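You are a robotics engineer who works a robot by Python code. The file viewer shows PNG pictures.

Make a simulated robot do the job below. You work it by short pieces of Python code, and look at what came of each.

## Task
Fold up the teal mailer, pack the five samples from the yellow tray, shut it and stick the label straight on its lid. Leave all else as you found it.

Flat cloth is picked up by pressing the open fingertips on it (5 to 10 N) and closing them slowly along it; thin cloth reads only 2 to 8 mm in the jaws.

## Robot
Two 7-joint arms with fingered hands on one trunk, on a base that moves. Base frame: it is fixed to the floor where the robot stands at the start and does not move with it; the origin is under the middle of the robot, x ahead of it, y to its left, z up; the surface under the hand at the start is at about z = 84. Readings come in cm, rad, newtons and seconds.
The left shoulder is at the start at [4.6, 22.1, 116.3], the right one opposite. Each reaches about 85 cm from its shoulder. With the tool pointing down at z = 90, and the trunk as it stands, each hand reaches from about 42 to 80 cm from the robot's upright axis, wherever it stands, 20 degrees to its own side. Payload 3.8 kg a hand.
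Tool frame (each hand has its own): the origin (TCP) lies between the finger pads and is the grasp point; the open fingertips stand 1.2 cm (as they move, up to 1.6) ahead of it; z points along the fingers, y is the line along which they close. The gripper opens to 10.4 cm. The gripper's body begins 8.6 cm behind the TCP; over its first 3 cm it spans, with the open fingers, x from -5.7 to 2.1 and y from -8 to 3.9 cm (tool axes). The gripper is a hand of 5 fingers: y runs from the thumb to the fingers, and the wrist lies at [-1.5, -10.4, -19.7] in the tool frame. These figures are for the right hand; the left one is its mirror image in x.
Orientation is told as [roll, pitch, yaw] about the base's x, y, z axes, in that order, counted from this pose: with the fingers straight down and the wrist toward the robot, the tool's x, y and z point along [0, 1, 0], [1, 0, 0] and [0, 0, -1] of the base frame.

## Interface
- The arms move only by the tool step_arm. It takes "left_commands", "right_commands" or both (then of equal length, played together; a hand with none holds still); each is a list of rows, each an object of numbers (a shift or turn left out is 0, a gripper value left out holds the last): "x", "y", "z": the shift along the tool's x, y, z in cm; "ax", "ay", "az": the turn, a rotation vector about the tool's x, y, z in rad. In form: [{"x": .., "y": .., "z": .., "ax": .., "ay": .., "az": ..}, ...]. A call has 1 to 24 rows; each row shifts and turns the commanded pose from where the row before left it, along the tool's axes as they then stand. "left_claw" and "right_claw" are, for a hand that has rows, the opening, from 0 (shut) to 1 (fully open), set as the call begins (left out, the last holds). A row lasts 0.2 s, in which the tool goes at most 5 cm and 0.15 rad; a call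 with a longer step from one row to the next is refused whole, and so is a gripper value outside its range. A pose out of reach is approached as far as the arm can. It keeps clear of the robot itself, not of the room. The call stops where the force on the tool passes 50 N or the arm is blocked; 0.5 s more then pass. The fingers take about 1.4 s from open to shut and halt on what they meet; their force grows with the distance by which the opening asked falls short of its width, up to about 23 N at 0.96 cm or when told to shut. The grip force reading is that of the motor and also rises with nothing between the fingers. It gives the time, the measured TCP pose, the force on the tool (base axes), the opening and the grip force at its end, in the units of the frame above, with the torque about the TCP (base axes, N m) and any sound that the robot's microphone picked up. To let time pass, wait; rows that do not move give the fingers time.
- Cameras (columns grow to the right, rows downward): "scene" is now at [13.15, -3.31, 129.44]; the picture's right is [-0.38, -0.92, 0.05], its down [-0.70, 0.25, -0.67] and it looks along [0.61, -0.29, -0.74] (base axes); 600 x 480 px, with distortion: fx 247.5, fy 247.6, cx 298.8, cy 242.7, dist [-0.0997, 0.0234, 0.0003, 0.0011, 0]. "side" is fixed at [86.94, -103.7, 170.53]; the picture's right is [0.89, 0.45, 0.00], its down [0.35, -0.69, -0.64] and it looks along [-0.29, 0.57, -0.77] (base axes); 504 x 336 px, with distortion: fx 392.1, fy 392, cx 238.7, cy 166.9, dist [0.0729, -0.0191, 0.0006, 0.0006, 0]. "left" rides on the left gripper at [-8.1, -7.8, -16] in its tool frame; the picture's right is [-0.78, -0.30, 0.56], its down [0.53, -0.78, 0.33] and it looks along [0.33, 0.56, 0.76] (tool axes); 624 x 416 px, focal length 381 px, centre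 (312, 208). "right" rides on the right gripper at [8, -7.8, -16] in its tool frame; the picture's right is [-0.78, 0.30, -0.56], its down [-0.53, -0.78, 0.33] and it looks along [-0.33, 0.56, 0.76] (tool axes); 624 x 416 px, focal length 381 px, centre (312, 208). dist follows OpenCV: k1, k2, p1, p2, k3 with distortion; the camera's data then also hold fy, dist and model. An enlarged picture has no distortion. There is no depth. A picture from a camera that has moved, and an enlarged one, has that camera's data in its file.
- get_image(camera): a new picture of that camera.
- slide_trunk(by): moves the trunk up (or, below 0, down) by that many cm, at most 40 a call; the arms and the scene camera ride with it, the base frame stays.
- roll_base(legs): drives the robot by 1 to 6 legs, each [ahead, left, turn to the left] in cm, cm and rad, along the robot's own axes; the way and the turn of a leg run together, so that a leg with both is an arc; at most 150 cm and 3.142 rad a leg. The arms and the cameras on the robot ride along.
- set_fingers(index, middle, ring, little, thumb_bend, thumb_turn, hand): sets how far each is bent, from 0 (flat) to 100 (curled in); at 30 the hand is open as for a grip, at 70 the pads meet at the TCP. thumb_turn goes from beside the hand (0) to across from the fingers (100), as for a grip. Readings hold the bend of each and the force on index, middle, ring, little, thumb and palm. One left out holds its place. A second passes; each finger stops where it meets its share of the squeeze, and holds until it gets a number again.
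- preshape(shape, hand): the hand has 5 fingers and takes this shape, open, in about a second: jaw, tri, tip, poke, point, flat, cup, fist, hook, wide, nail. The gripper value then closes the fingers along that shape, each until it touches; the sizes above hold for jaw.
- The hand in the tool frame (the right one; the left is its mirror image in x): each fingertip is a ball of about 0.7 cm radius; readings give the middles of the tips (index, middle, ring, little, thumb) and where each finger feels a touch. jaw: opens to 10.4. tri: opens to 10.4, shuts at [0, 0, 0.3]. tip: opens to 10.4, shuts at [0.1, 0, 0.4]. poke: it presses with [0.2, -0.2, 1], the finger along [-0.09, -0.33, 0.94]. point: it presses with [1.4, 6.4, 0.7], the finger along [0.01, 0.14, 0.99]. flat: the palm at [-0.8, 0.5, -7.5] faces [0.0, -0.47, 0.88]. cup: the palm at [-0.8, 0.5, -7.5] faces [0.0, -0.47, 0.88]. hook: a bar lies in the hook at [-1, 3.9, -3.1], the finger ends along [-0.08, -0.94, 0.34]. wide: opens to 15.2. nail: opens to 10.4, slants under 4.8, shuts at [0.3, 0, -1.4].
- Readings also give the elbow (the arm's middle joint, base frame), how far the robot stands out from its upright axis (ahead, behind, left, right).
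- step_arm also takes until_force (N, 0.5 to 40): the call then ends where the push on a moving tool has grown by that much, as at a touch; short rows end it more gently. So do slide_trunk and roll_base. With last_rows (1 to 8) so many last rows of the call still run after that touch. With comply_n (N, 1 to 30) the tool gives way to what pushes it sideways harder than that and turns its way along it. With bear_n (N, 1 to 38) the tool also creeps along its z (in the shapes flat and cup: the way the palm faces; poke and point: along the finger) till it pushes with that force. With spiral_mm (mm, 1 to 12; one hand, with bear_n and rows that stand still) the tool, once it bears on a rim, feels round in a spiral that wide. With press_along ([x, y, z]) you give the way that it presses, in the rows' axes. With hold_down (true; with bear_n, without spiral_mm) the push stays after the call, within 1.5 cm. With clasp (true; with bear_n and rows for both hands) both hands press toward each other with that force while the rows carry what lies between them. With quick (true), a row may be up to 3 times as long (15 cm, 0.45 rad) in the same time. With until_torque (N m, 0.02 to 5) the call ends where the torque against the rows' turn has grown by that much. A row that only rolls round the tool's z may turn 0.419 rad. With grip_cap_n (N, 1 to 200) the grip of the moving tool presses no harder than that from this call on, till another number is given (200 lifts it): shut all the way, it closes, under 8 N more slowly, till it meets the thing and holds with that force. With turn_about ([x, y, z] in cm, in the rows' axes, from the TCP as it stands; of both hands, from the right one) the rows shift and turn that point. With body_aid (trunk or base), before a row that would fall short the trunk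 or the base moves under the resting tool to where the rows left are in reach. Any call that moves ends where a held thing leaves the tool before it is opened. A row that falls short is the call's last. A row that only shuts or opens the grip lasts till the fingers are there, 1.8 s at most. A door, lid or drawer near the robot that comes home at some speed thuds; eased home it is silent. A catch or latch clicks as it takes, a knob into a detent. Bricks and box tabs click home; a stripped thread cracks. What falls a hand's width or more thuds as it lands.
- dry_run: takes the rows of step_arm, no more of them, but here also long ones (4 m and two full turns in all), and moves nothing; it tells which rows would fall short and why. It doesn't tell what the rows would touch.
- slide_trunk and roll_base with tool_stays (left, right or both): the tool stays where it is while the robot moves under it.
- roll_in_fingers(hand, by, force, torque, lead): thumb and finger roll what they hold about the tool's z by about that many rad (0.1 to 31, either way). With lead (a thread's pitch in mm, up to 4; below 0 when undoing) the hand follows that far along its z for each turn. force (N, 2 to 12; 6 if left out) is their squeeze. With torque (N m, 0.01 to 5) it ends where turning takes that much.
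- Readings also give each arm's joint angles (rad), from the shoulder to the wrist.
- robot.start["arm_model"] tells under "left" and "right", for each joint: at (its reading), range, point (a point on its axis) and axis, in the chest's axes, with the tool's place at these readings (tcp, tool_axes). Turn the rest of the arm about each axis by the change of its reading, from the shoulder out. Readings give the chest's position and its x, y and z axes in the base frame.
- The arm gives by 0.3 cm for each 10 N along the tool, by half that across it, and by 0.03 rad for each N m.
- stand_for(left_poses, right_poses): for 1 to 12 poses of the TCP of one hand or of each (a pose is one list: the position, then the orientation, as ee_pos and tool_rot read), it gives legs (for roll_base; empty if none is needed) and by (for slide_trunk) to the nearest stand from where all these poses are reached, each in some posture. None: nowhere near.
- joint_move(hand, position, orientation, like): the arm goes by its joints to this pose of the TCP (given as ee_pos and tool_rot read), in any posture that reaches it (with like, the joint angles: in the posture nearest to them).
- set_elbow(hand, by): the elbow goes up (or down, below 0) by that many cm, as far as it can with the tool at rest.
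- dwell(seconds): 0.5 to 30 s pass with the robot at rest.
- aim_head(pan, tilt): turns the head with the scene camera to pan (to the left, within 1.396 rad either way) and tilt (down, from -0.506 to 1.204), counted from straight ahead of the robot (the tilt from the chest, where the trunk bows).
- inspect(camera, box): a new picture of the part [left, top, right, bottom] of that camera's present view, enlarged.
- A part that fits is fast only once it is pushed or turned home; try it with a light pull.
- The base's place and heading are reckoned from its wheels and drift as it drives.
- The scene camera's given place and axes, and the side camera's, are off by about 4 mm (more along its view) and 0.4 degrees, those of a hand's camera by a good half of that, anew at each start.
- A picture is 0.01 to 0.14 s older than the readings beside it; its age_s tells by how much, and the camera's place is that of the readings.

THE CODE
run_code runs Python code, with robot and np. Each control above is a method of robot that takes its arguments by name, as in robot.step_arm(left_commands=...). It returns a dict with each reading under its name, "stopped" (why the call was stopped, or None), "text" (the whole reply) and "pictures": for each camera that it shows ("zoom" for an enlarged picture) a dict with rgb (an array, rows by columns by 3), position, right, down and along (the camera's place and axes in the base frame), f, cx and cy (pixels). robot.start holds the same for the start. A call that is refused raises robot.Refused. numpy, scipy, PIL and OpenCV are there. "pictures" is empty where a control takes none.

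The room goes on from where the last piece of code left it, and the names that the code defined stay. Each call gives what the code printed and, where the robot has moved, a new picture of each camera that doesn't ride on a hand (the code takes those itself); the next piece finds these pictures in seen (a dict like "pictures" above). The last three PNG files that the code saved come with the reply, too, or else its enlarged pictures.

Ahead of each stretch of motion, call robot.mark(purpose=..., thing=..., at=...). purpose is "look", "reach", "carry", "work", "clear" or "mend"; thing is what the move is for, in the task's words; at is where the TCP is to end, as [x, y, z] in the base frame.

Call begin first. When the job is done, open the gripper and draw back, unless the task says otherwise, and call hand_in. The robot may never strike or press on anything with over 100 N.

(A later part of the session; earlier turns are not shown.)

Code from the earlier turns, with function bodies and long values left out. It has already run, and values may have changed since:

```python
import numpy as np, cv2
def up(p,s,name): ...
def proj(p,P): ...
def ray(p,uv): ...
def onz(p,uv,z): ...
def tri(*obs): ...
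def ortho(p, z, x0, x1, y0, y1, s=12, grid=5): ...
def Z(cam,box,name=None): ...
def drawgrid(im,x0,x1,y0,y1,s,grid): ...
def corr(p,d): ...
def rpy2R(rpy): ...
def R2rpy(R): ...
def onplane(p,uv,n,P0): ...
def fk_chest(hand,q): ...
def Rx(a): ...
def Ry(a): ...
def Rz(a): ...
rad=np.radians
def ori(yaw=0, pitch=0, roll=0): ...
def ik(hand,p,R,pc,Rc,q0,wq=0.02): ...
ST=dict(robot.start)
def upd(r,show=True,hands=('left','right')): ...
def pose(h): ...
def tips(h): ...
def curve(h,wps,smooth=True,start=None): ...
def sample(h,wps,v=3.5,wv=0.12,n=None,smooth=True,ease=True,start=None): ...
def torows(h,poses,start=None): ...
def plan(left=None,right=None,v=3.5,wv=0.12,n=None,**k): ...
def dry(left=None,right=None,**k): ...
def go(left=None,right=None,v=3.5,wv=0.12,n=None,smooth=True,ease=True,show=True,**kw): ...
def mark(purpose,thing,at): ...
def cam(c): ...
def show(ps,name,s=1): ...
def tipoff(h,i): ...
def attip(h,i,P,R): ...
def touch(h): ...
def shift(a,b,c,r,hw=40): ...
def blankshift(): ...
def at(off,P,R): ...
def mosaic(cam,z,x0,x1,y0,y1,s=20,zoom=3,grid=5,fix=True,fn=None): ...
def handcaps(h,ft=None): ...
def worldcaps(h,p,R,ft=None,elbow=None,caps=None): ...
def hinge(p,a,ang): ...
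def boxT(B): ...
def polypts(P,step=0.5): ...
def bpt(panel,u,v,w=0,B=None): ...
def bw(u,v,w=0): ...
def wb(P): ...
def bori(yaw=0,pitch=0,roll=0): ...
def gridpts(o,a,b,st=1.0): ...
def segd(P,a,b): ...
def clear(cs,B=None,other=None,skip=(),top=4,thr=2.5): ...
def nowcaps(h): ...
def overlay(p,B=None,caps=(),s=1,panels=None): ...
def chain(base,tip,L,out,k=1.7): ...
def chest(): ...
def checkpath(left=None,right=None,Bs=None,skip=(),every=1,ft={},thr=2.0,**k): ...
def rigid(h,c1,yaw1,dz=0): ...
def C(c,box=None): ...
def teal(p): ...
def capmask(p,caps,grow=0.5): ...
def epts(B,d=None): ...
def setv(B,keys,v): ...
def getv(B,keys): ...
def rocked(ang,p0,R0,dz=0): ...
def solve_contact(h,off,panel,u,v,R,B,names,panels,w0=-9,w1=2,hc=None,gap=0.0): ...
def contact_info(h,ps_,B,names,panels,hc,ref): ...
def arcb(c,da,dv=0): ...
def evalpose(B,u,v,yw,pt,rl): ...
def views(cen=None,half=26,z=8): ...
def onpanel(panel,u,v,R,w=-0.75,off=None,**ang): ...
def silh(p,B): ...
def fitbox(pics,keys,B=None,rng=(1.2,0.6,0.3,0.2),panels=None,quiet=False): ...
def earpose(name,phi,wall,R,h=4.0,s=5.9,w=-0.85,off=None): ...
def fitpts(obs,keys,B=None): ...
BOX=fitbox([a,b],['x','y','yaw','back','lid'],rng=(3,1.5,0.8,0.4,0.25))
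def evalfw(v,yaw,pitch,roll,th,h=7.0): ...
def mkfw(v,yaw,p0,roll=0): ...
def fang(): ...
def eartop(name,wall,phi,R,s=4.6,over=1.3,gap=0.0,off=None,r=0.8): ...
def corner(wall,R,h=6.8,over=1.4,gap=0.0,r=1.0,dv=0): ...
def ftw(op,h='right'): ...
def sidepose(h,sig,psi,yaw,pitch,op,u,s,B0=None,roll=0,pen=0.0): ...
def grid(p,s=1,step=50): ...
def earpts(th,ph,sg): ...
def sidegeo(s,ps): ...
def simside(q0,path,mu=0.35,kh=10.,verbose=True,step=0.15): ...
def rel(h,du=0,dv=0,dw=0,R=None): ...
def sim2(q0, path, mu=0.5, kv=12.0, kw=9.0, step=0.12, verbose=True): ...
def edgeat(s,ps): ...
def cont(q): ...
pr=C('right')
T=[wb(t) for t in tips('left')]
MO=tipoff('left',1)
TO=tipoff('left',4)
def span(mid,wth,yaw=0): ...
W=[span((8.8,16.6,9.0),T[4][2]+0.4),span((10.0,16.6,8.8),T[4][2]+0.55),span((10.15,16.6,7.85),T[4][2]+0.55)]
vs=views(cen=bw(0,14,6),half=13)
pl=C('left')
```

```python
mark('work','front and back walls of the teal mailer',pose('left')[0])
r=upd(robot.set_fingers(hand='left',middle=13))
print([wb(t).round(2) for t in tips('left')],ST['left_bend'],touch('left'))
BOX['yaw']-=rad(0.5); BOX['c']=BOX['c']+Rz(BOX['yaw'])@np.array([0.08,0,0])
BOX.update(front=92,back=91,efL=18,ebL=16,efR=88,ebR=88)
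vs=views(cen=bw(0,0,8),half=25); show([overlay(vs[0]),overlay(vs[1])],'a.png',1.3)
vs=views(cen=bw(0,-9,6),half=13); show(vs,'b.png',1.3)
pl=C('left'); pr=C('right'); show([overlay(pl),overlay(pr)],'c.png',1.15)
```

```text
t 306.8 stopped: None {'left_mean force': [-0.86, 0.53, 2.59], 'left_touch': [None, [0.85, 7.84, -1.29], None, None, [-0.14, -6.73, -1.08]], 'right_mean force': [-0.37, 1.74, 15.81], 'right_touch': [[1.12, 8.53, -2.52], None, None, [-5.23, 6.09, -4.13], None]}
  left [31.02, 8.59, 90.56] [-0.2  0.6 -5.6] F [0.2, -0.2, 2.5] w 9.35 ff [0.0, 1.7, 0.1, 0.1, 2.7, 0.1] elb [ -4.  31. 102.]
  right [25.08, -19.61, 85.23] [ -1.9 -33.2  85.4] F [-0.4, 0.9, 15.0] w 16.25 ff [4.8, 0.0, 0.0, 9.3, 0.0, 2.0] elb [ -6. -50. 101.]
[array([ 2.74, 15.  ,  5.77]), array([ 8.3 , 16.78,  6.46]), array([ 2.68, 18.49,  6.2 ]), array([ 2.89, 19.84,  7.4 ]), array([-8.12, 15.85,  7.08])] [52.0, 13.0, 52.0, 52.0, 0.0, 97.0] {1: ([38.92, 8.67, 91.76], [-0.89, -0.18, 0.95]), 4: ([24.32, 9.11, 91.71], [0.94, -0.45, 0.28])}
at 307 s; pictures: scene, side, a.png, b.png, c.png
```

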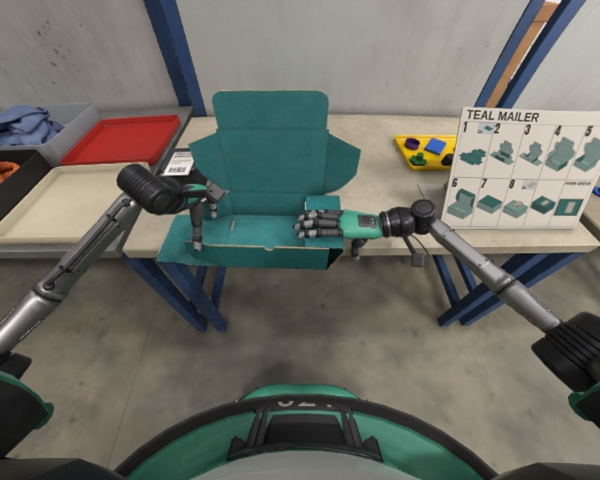

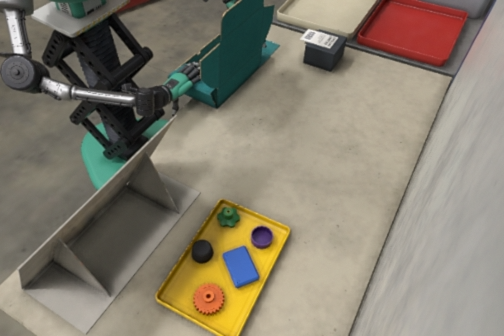

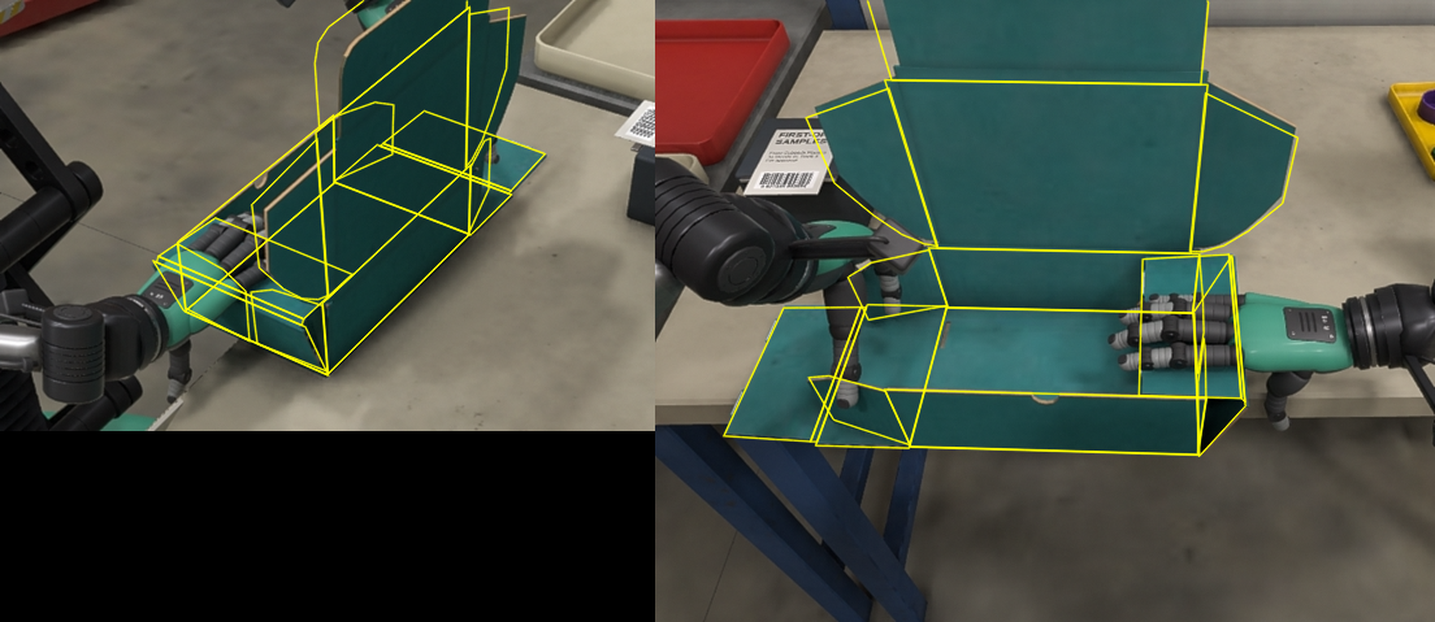

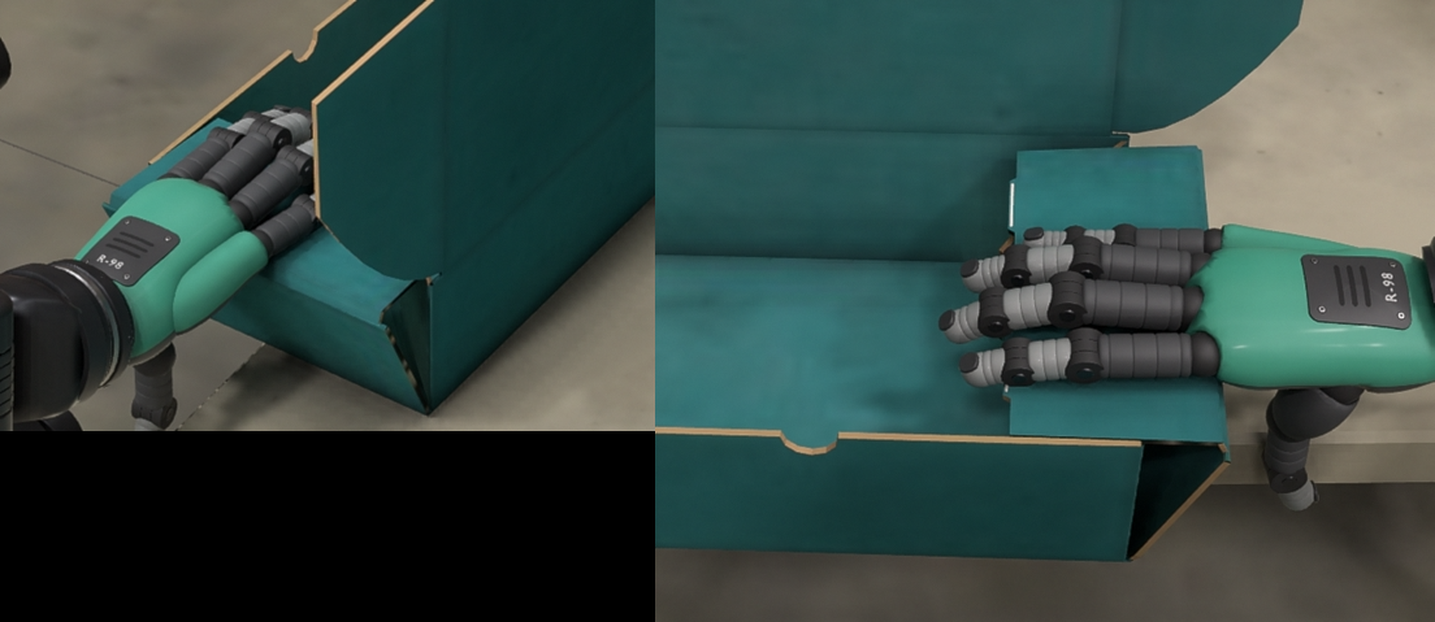

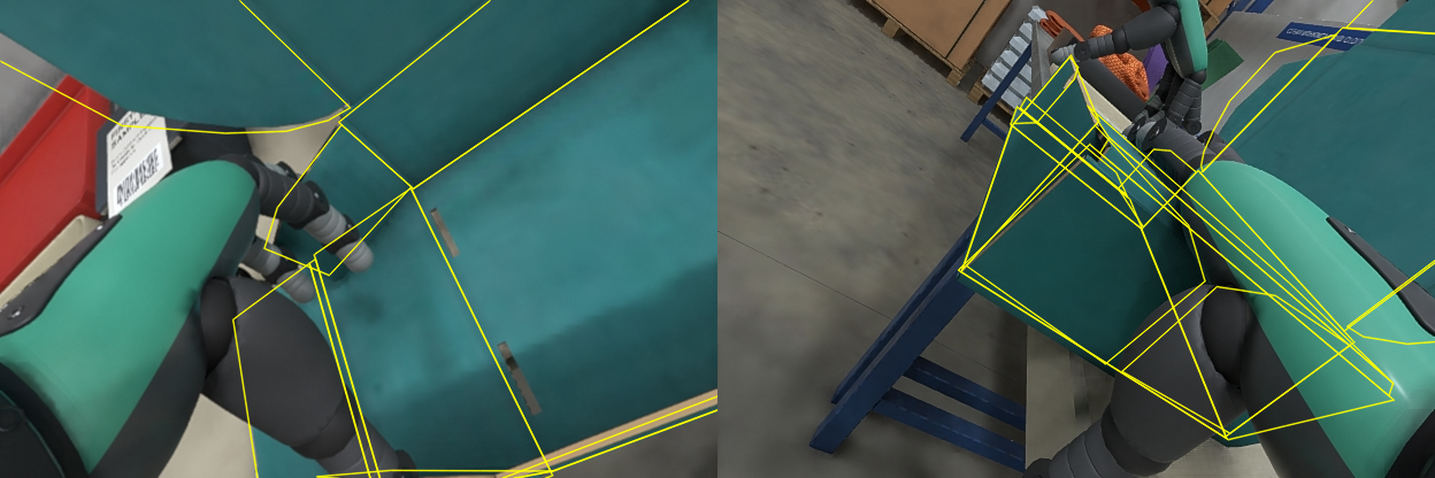

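```python
EC=np.array([1.1,8.5,-2.5]); p,R=pose('right'); e=wb(p+R@EC); print(e)
W=[at(EC,bw(e[0],e[1]+0.3,e[2]+1.4),bori(90,22,0))]
mark('work','right inner wall of the teal mailer',W[-1][0])
r=go(right=W,n=4); print(touch('right'),ST['right_bend'],[wb(t).round(1) for t in tips('right')],ST['left_finger forces'])
vs=views(cen=bw(0,0,8),half=25); show([overlay(vs[0]),overlay(vs[1])],'a.png',1.3)
vs=views(cen=bw(0,-9,6),half=13); show(vs,'b.png',1.3)
```

```text
[-4.841 -7.304  7.591]
t 307.8 stopped: stopped in row 3 (right hand): the held thing left the tool; the commanded pose is now the measured one {'left_touch': [None, [0.91, 7.88, -1.21], None, None, [-0.09, -6.52, -1.11]], 'right_touch': [[1.22, 8.39, -2.46], None, None, None, None], "right joints allow a turn about the tool's z of": [0.698, -2.094], 'stopped in row 3 (right hand)': 'the held thing left the tool; the commanded pose is now the measured one'}
  right [25.08, -19.81, 85.78] [ -1.1 -29.4  84.6] F [0.2, -0.1, 1.5] w 16.35 ff [1.0, 0.0, 0.0, 0.0, 0.0, 0.1] elb [ -6. -50. 102.]
  off target right [ 0.34  0.68 -2.06]
{0: ([24.39, -13.6, 92.02], [-0.22, -1.1, -0.34])} [1.0, 5.0, 3.0, 0.0, 0.0, 100.0] [array([-4.7, -6. ,  8. ]), array([-2.5, -5.3,  7.9]), array([-0.4, -6. ,  7.9]), array([ 1.6, -8.3,  8.7]), array([ -3.4, -21.2,  -1.3])] [0.1, 0.7, 0.0, 0.1, 2.0, 0.1]
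at 309 s; pictures: scene, side, a.png, b.png
```

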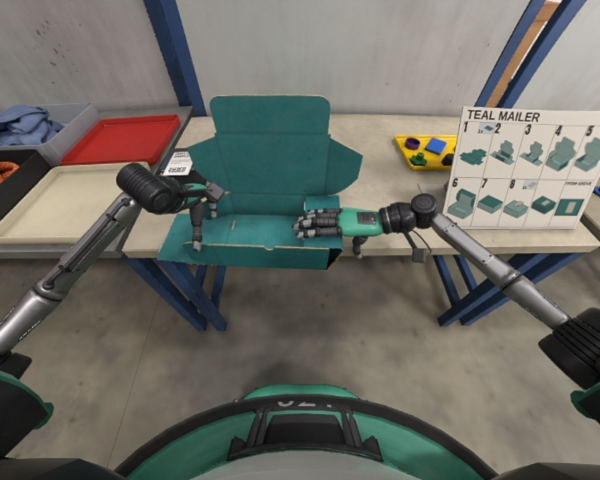

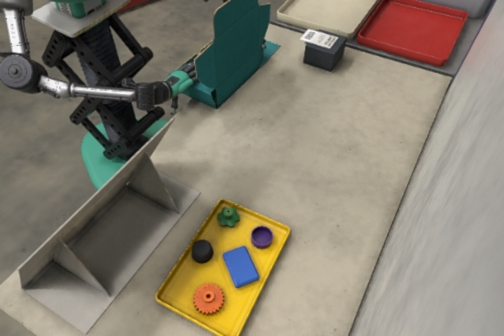

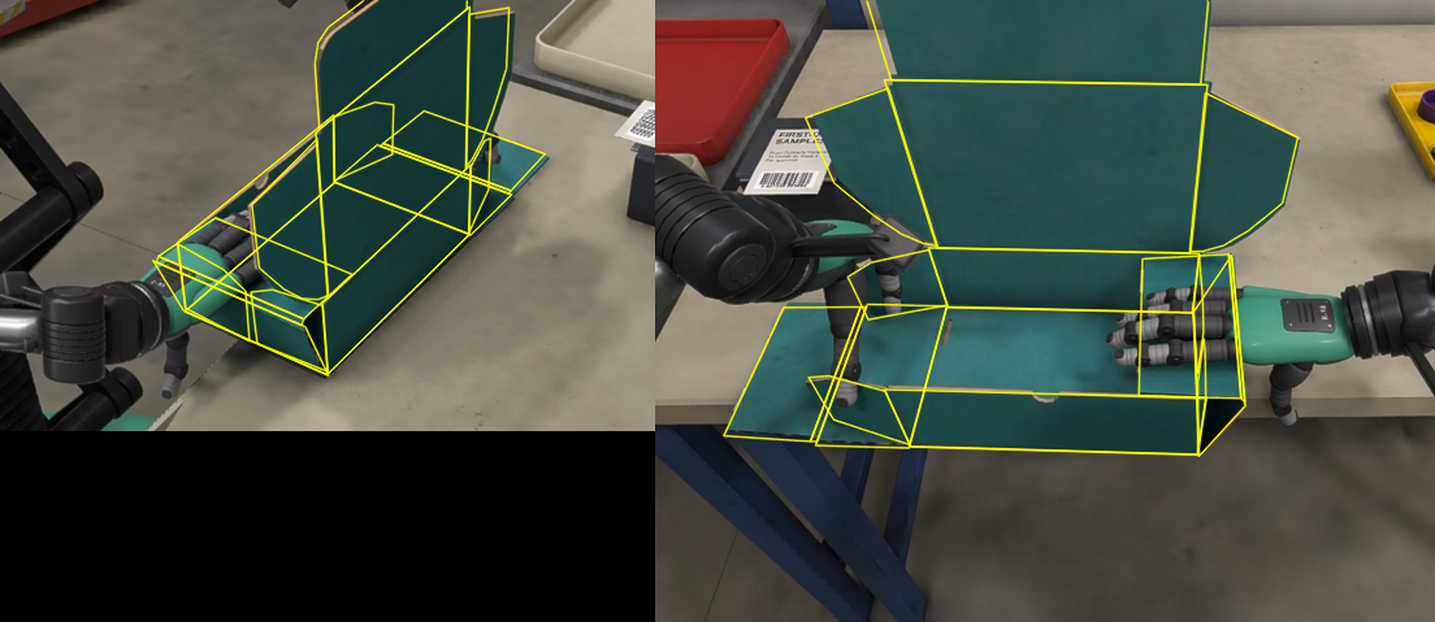

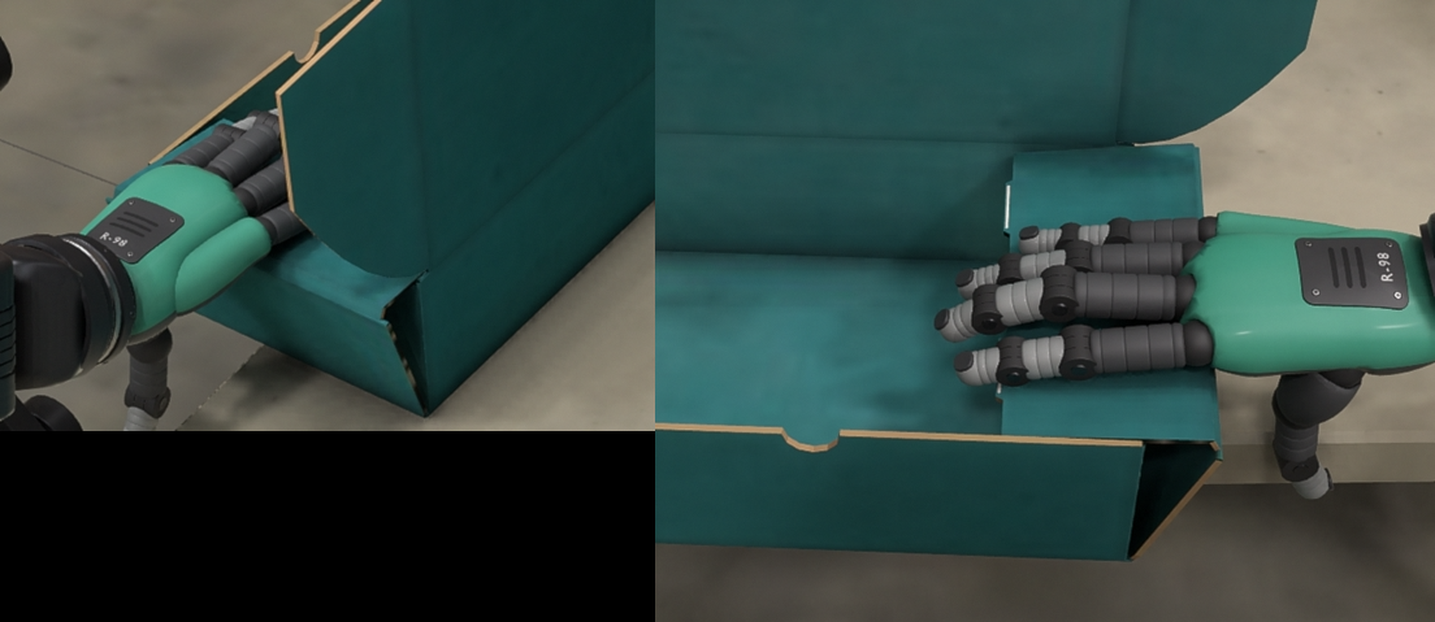

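```python
BOX['yaw']-=rad(0.35); BOX['c']=BOX['c']+Rz(BOX['yaw'])@np.array([0.08,0,0]); BOX.update(back=90.3,ebL=20,sR=71)
p,R=pose('right'); e=wb(p+R@EC); print(e)
W=[at(EC,bw(e[0]+0.3,-6.2,6.0),bori(90,19,0))]
print(clear(worldcaps('right',*W[0]),dict(BOX,sR=77,pR=59,iR=59),thr=1.5))
r=go(right=W,n=5); print(touch('right'),ST['right_bend'],[wb(t).round(1) for t in tips('right')],ST['left_finger forces'])
B=dict(BOX,sR=77,pR=59,iR=59)
vs=views(cen=bw(0,-9,6),half=14); show([overlay(vs[0],B),overlay(vs[1],B)],'a.png',1.3); show(vs,'b.png',1.3)
```

```text
[-4.753 -7.092  7.76 ]
[(-1.0, 'palm1', 'iR'), (-1.0, 'palm1', 'pR'), (-0.4, 'palm1', 'sR'), (0.3, 'f0a', 'efR')]
t 310.4 stopped: None {'left_touch': [None, [0.91, 8.07, -1.25], None, None, [-0.31, -6.8, -1.11]], 'right_touch': [[1.05, 7.96, -2.92], None, [-3.19, 7.7, -2.97], [-5.29, 7.42, -3.21], None], "right joints allow a turn about the tool's z of": [2.793, -2.269]}
  right [25.41, -19.85, 85.77] [ -0.7 -20.5  83.6] F [-2.3, -1.7, 9.6] w 16.23 ff [1.1, 0.0, 0.5, 7.2, 0.0, 0.0] elb [ -5. -50. 104.]
  off target right [0.23 0.14 0.55]
{0: ([25.05, -13.33, 91.28], [-0.12, -1.4, 0.19]), 2: ([29.23, -14.08, 91.28], [-0.27, -1.99, 0.22]), 3: ([31.28, -14.66, 91.43], [0.1, 0.0, -0.35])} [3.0, 5.0, 3.0, 1.0, 0.0, 100.0] [array([-4.3, -5.4,  6.7]), array([-2.1, -4.4,  6.6]), array([ 0. , -5.1,  6.7]), array([ 2. , -7.5,  7.4]), array([ -3.2, -21.6,  -0. ])] [0.0, 1.2, 0.1, 0.1, 1.1, 0.0]
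at 311 s; pictures: scene, side, a.png, b.png
```

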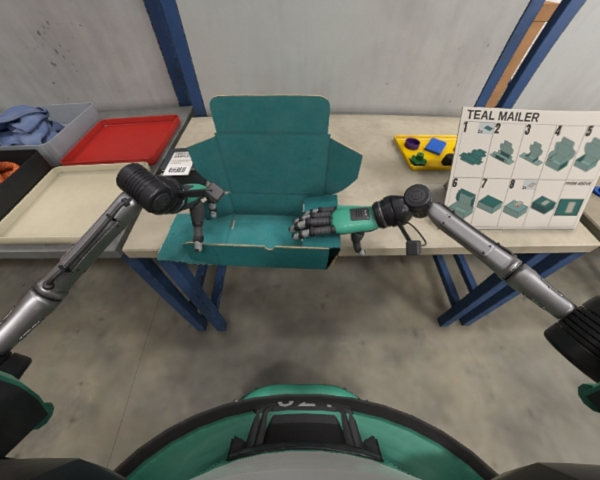

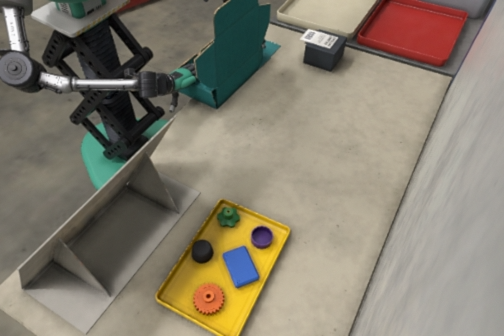

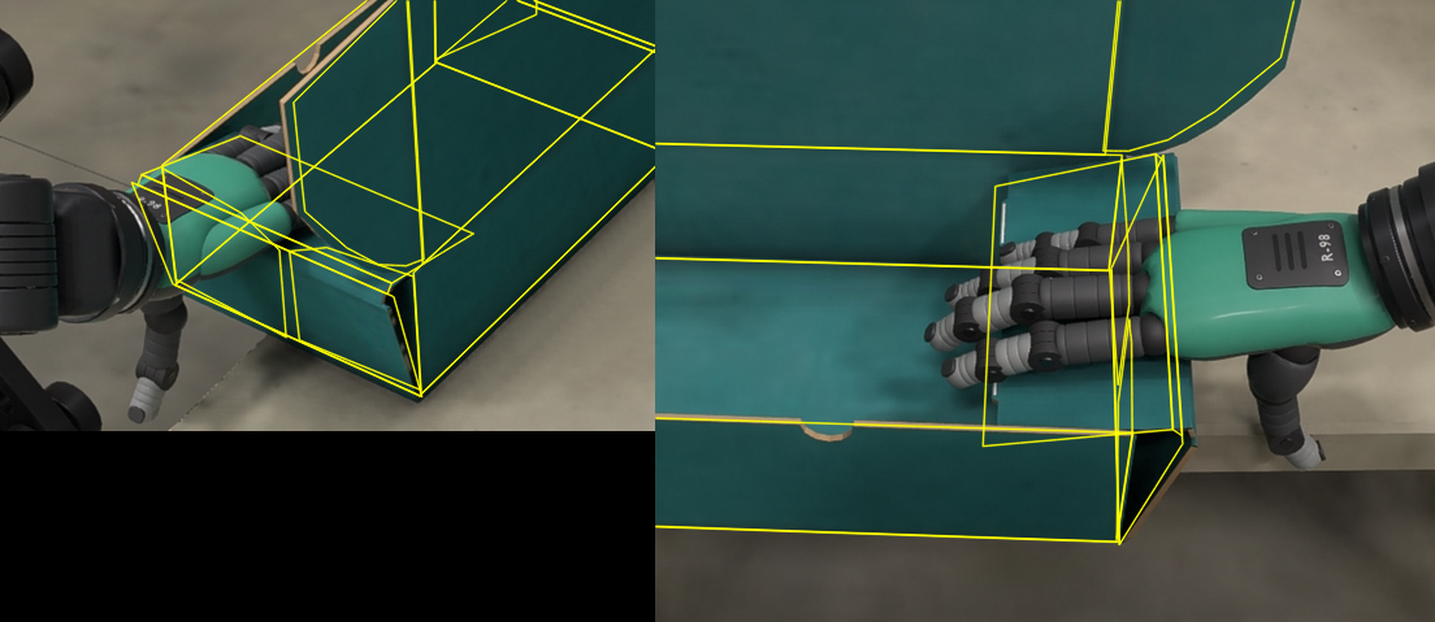

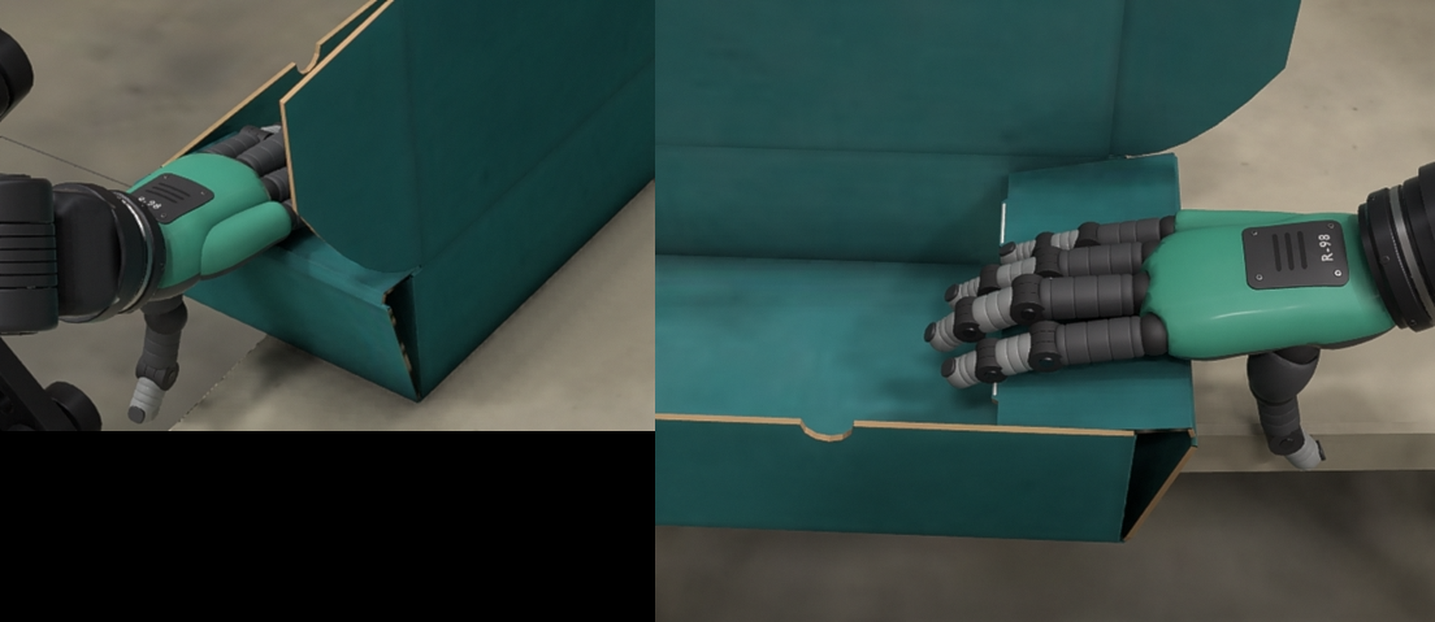

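```python
W=[rel('right',0.2,-0.8,0.65),rel('right',0.5,-3.5,1.65)]
r=go(right=W,v=0.9); print(touch('right'),ST['right_bend'],[wb(t).round(1) for t in tips('right')],ST['left_finger forces'])
B=dict(BOX,sR=73,pR=58,iR=58)
vs=views(cen=bw(0,-9,6),half=14); show([overlay(vs[0],B),overlay(vs[1],B)],'a.png',1.3); show(vs,'b.png',1.3)
```

```text
t 312.8 stopped: stopped in row 6 (left hand): the held thing left the tool; the commanded pose is now the measured one {'left_touch': [None, [0.77, 8.12, -0.79], None, None, [0.21, -6.74, -1.0]], 'right_touch': [[1.02, 8.99, -1.58], None, None, None, None], "right joints allow a turn about the tool's z of": [3.665, -2.094], 'stopped in row 6 (left hand)': 'the held thing left the tool; the commanded pose is now the measured one'}
  right [25.55, -23.52, 87.18] [  0.3 -19.4  83.6] F [-0.6, 1.4, 2.3] w 16.16 ff [2.6, 0.0, 0.0, 0.1, 0.1, 0.0] elb [ -5. -52. 105.]
{0: ([25.43, -15.5, 91.66], [0.06, -0.18, -0.5])} [2.0, 5.0, 4.0, 0.0, 0.0, 100.0] [array([-3.7, -8.8,  7.8]), array([-1.5, -8. ,  7.8]), array([ 0.6, -8.7,  7.9]), array([  2.8, -10.9,   8.6]), array([ -2.6, -25.2,   1.5])] [0.1, 0.6, 0.0, 0.0, 0.5, 0.1]
at 313 s; pictures: scene, side, a.png, b.png
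```

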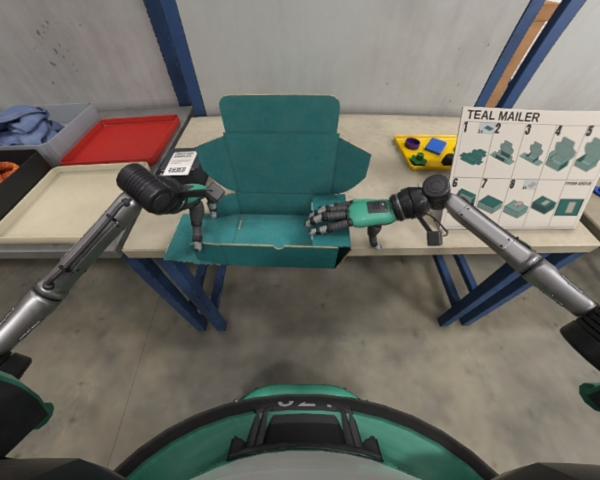

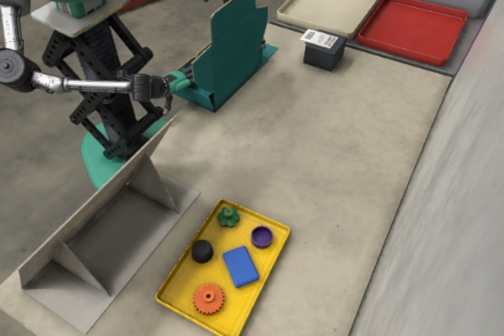

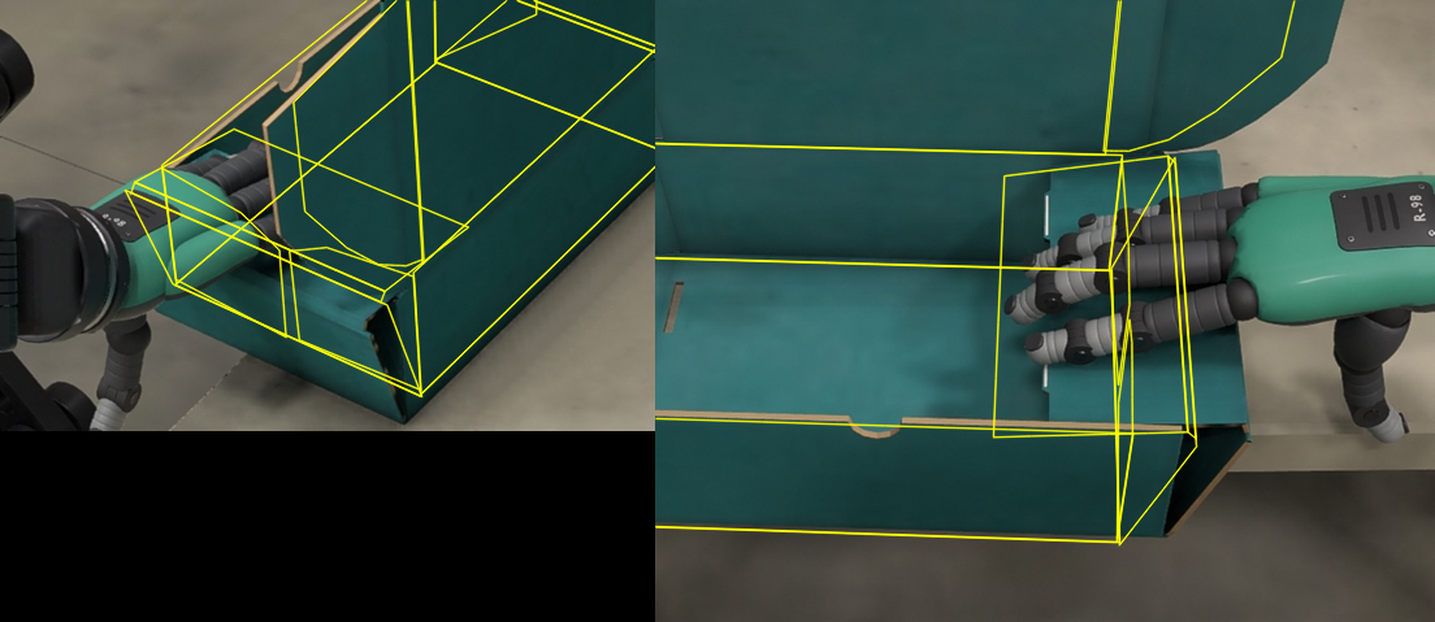

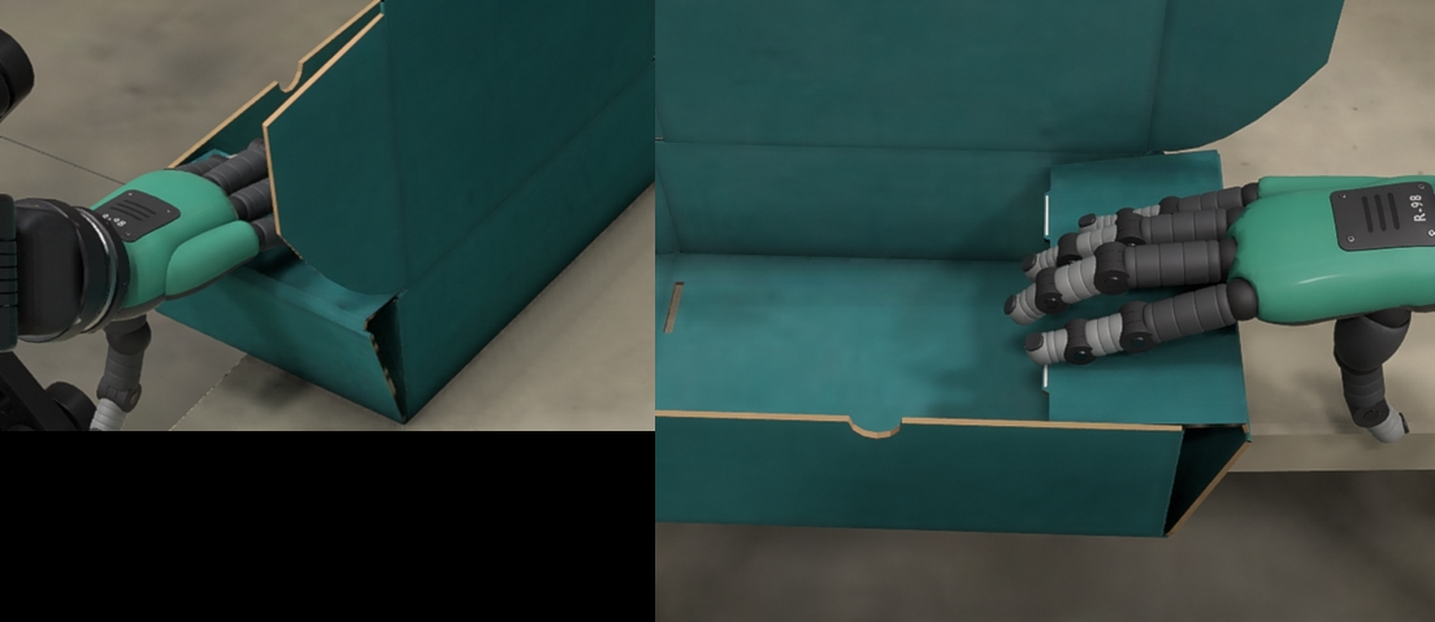

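```python
def shiftbox(du=0,dv=0,dyaw=0):
    BOX['c']=BOX['c']+Rz(BOX['yaw'])@np.array([du,dv,0.]); BOX['yaw']+=rad(dyaw)
shiftbox(0.25,-2.05,0.6); BOX.update(sR=73.5,pR=58.5,iR=58.5,efL=13,ebL=14,front=92,back=91)
vs=views(cen=bw(0,3,6),half=24); show([overlay(vs[0]),overlay(vs[1])],'a.png',1.3)
pl=C('left'); pr=C('right'); show([overlay(pl),overlay(pr)],'c.png',1.15)
print([wb(t).round(2) for t in tips('left')])
```

```text
[array([ 2.43, 17.15,  5.79]), array([ 8.02, 18.8 ,  6.52]), array([ 2.36, 20.65,  6.23]), array([ 2.57, 22.  ,  7.43]), array([-8.39, 18.14,  7.09])]
at 313 s; pictures: a.png, c.png
```

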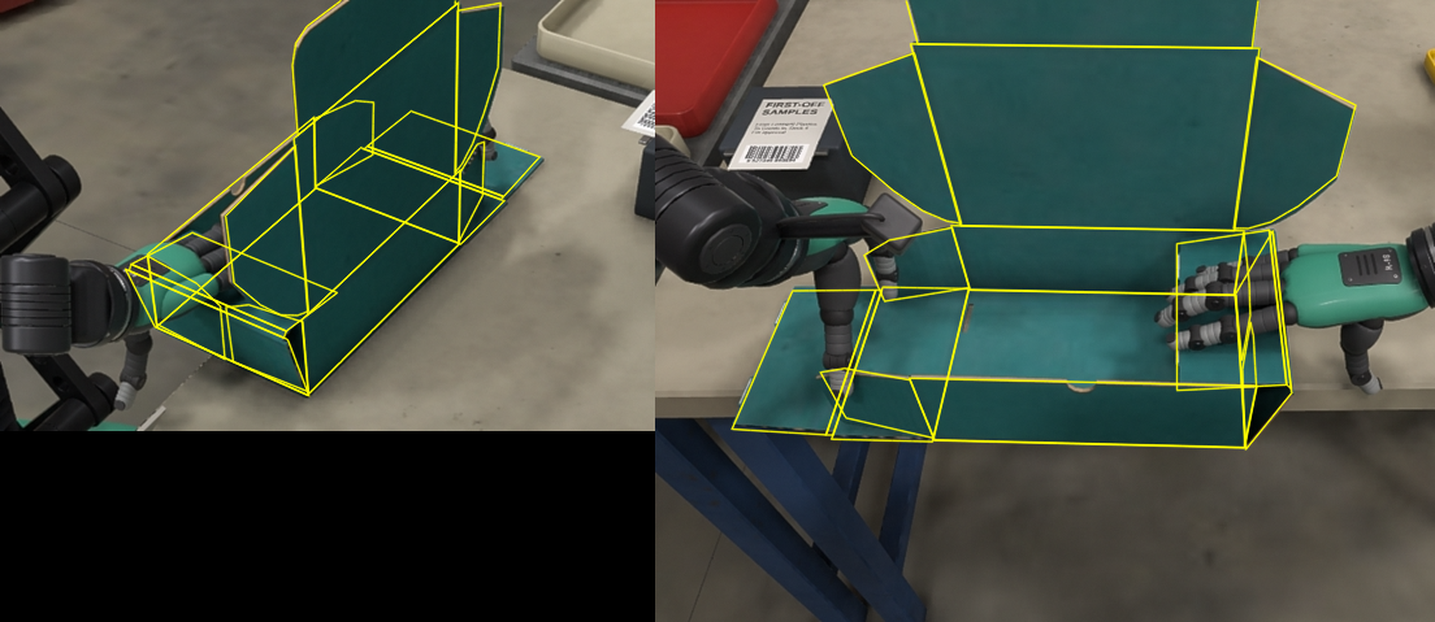

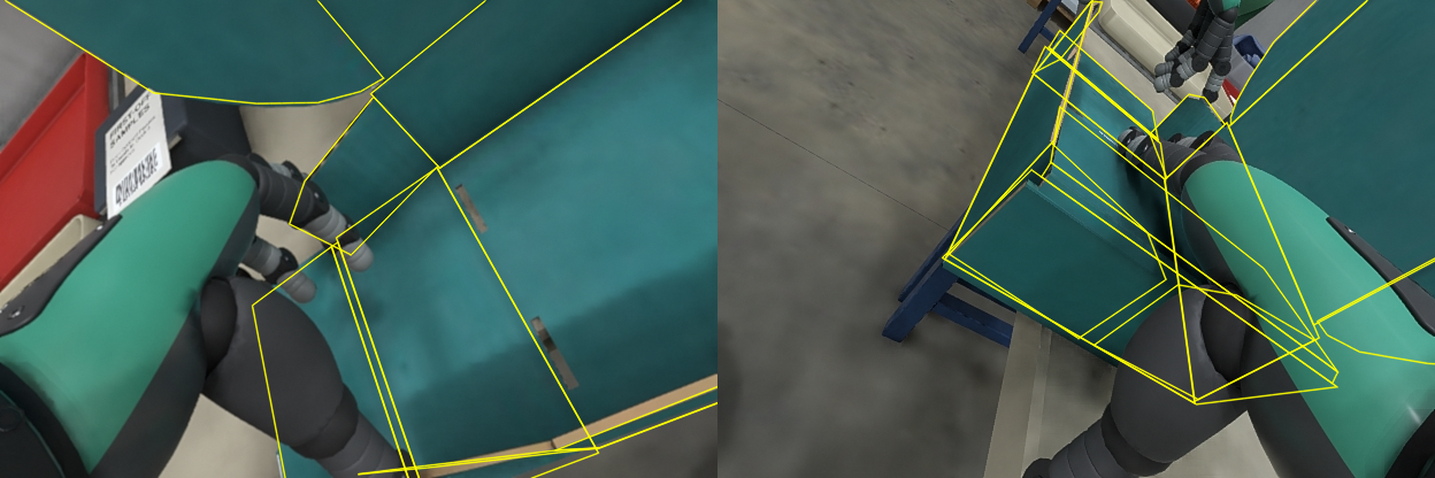

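```python
W=[rel('left',0.1,-1.9,0.1)]
mark('mend','left ears of the teal mailer',W[0][0])
r=go(left=W,n=4); print(touch('left'),touch('right'),ST['right_finger forces'])
IT=tipoff('right',0); t=wb(tips('right')[0]); print(t)
W=[at(IT,bw(t[0]+0.3,t[1]-0.9,t[2]+1.6),bori(90,22,0)),at(IT,bw(t[0]+0.8,-11.3,10.6),bori(90,24,0))]
mark('mend','right inner wall of the teal mailer',W[-1][0])
r=go(right=W,v=1.0); print(touch('right'),ST['right_bend'],[wb(t).round(1) for t in tips('right')],ST['left_finger forces'])
B=dict(BOX,sR=62,pR=49,iR=49)
vs=views(cen=bw(0,-5,6),half=20); show([overlay(vs[0],B),overlay(vs[1],B)],'a.png',1.3); show(vs,'b.png',1.3)
```

```text
t 314.5 stopped: None {'left_touch': [None, [1.33, 8.12, -0.79], None, None, [0.77, -6.86, -0.87]], 'right_touch': [[1.1, 8.28, -2.5], None, None, None, None], "left joints allow a turn about the tool's z of": [3.665, -0.873]}
  left [30.83, 6.7, 90.65] [-0.1  0.9 -5.7] F [0.0, 0.3, 1.1] w 9.47 ff [0.0, 0.2, 0.0, 0.1, 1.5, 0.0] elb [ -3.  30. 102.]
{1: ([39.05, 7.22, 91.32], [-0.63, -0.15, 0.19]), 4: ([24.09, 8.14, 91.62], [0.89, -0.23, 0.04])} {0: ([25.3, -16.58, 92.15], [-0.04, -1.2, -0.1])} [0.7, 0.0, 0.0, 0.3, 0.0, 0.0]
[-4.052 -6.741  7.894]
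t 317.1 stopped: None {'left_touch': [None, [1.4, 7.91, -0.3], None, None, [-0.46, -6.48, -0.98]], 'right_touch': [[1.11, 7.99, -2.66], None, None, None, None], "right joints allow a turn about the tool's z of": [0.873, -1.92]}
  right [25.81, -27.71, 89.19] [  0.2 -24.1  84.2] F [0.0, -0.7, 0.6] w 16.14 ff [0.5, 0.0, 0.0, 0.0, 0.0, 0.1] elb [ -7. -53. 105.]
{0: ([25.34, -21.42, 94.88], [-0.12, -1.45, 0.02])} [4.0, 5.0, 3.0, 0.0, 0.0, 100.0] [array([ -3.4, -11.3,  10.5]), array([ -1.2, -10.5,  10.5]), array([  0.9, -11.1,  10.4]), array([  2.8, -13.5,  11.3]), array([ -2.3, -27.1,   2.9])] [0.1, 0.6, 0.0, 0.0, 1.2, 0.1]
at 317 s; pictures: scene, side, a.png, b.png
```

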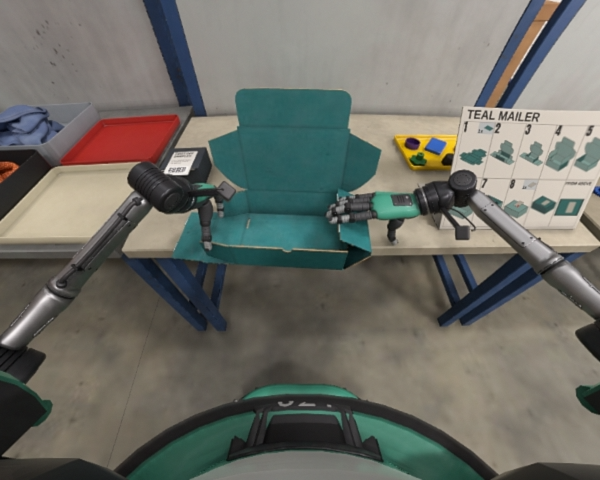

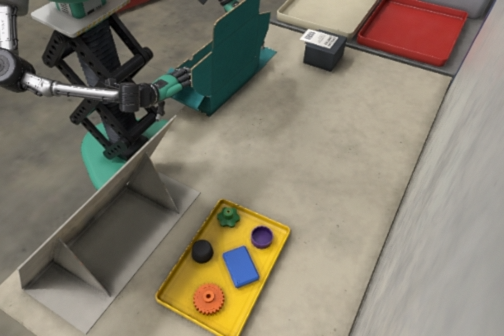

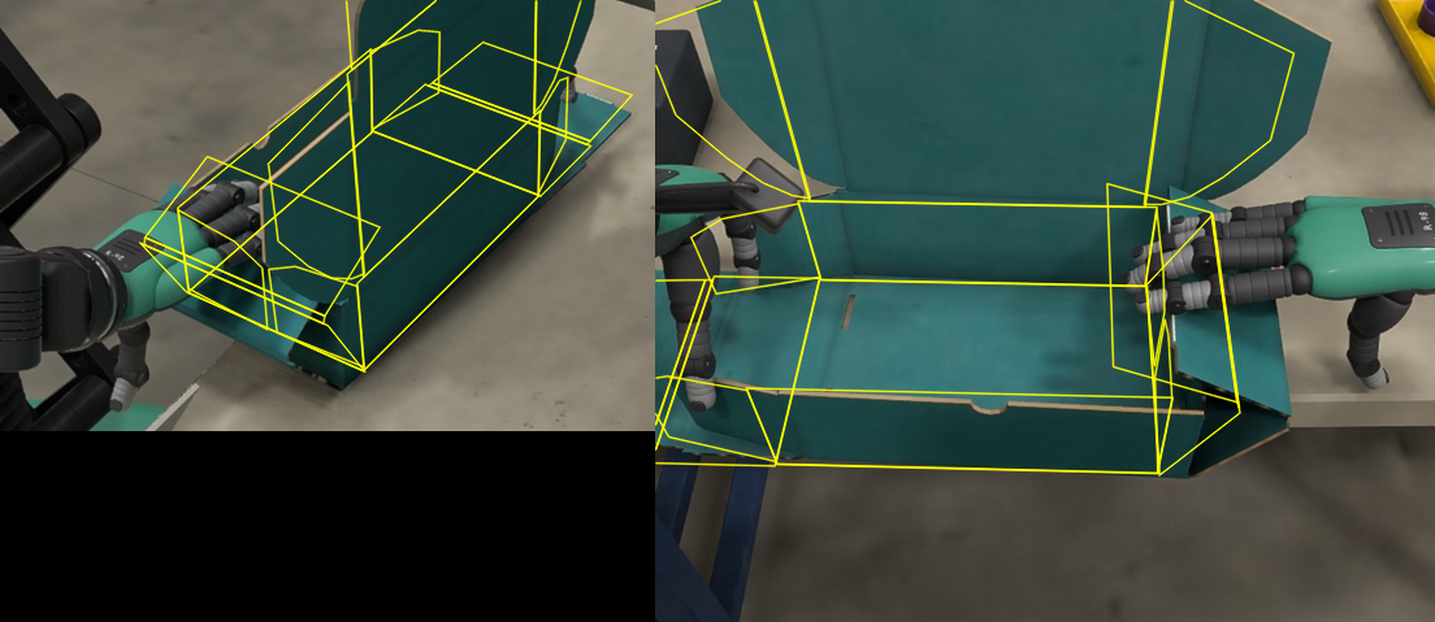

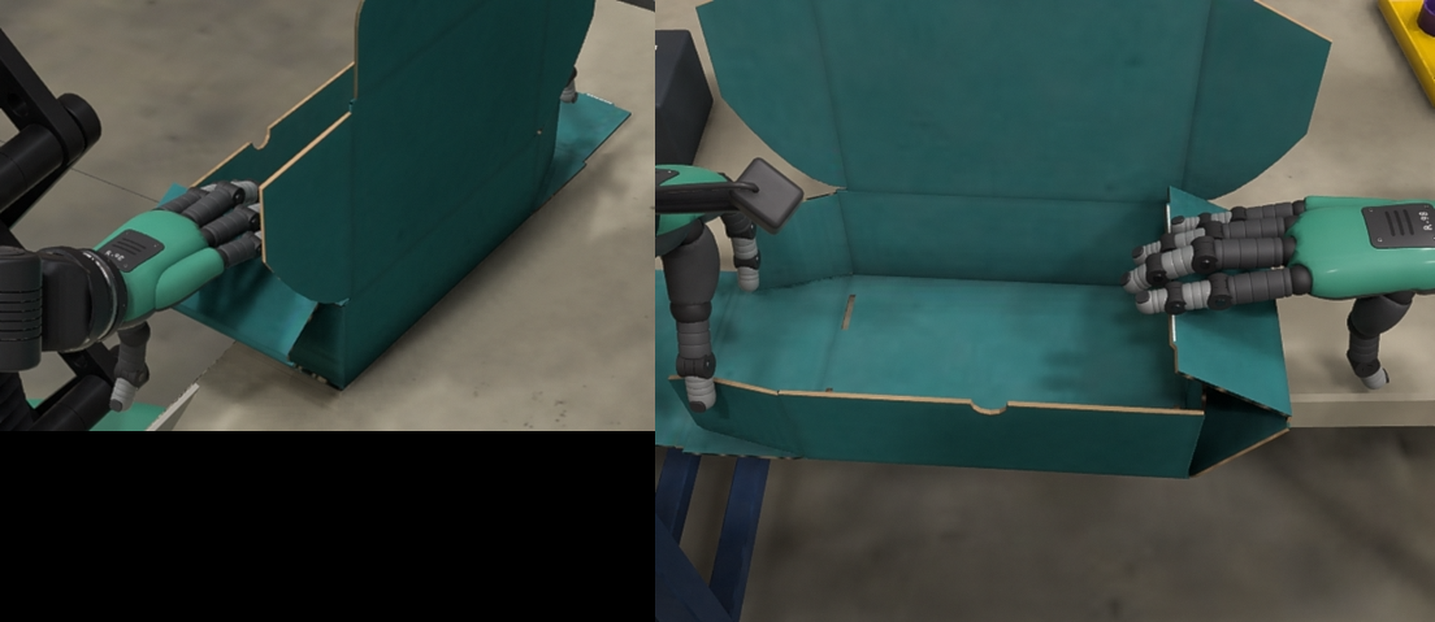

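```python
shiftbox(0.15,-1.9,-1.2); BOX.update(sR=47,pR=52,iR=52,efL=17,ebL=17,front=86.5,back=88,efR=80,ebR=78)
vs=views(cen=bw(0,0,6),half=25); show([overlay(vs[0]),overlay(vs[1])],'a.png',1.3)
pl=C('left'); pr=C('right'); show([overlay(pl),overlay(pr)],'c.png',1.15)
print([wb(t).round(2) for t in tips('left')],[wb(t).round(2) for t in tips('right')],BOX['c'],np.degrees(BOX['yaw']))
```

```text
[array([ 1.77, 17.11,  5.83]), array([ 7.05, 19.42,  6.58]), array([ 1.63, 20.6 ,  6.26]), array([ 1.82, 21.96,  7.47]), array([-8.79, 17.14,  6.96])] [array([-3.4 , -9.46, 10.51]), array([-1.2 , -8.58, 10.52]), array([ 0.9, -9.2, 10.4]), array([  2.93, -11.54,  11.26]), array([ -1.93, -25.28,   2.87])] [ 30.013 -11.006  84.35 ] -7.148424552338045
at 317 s; pictures: a.png, c.png
```

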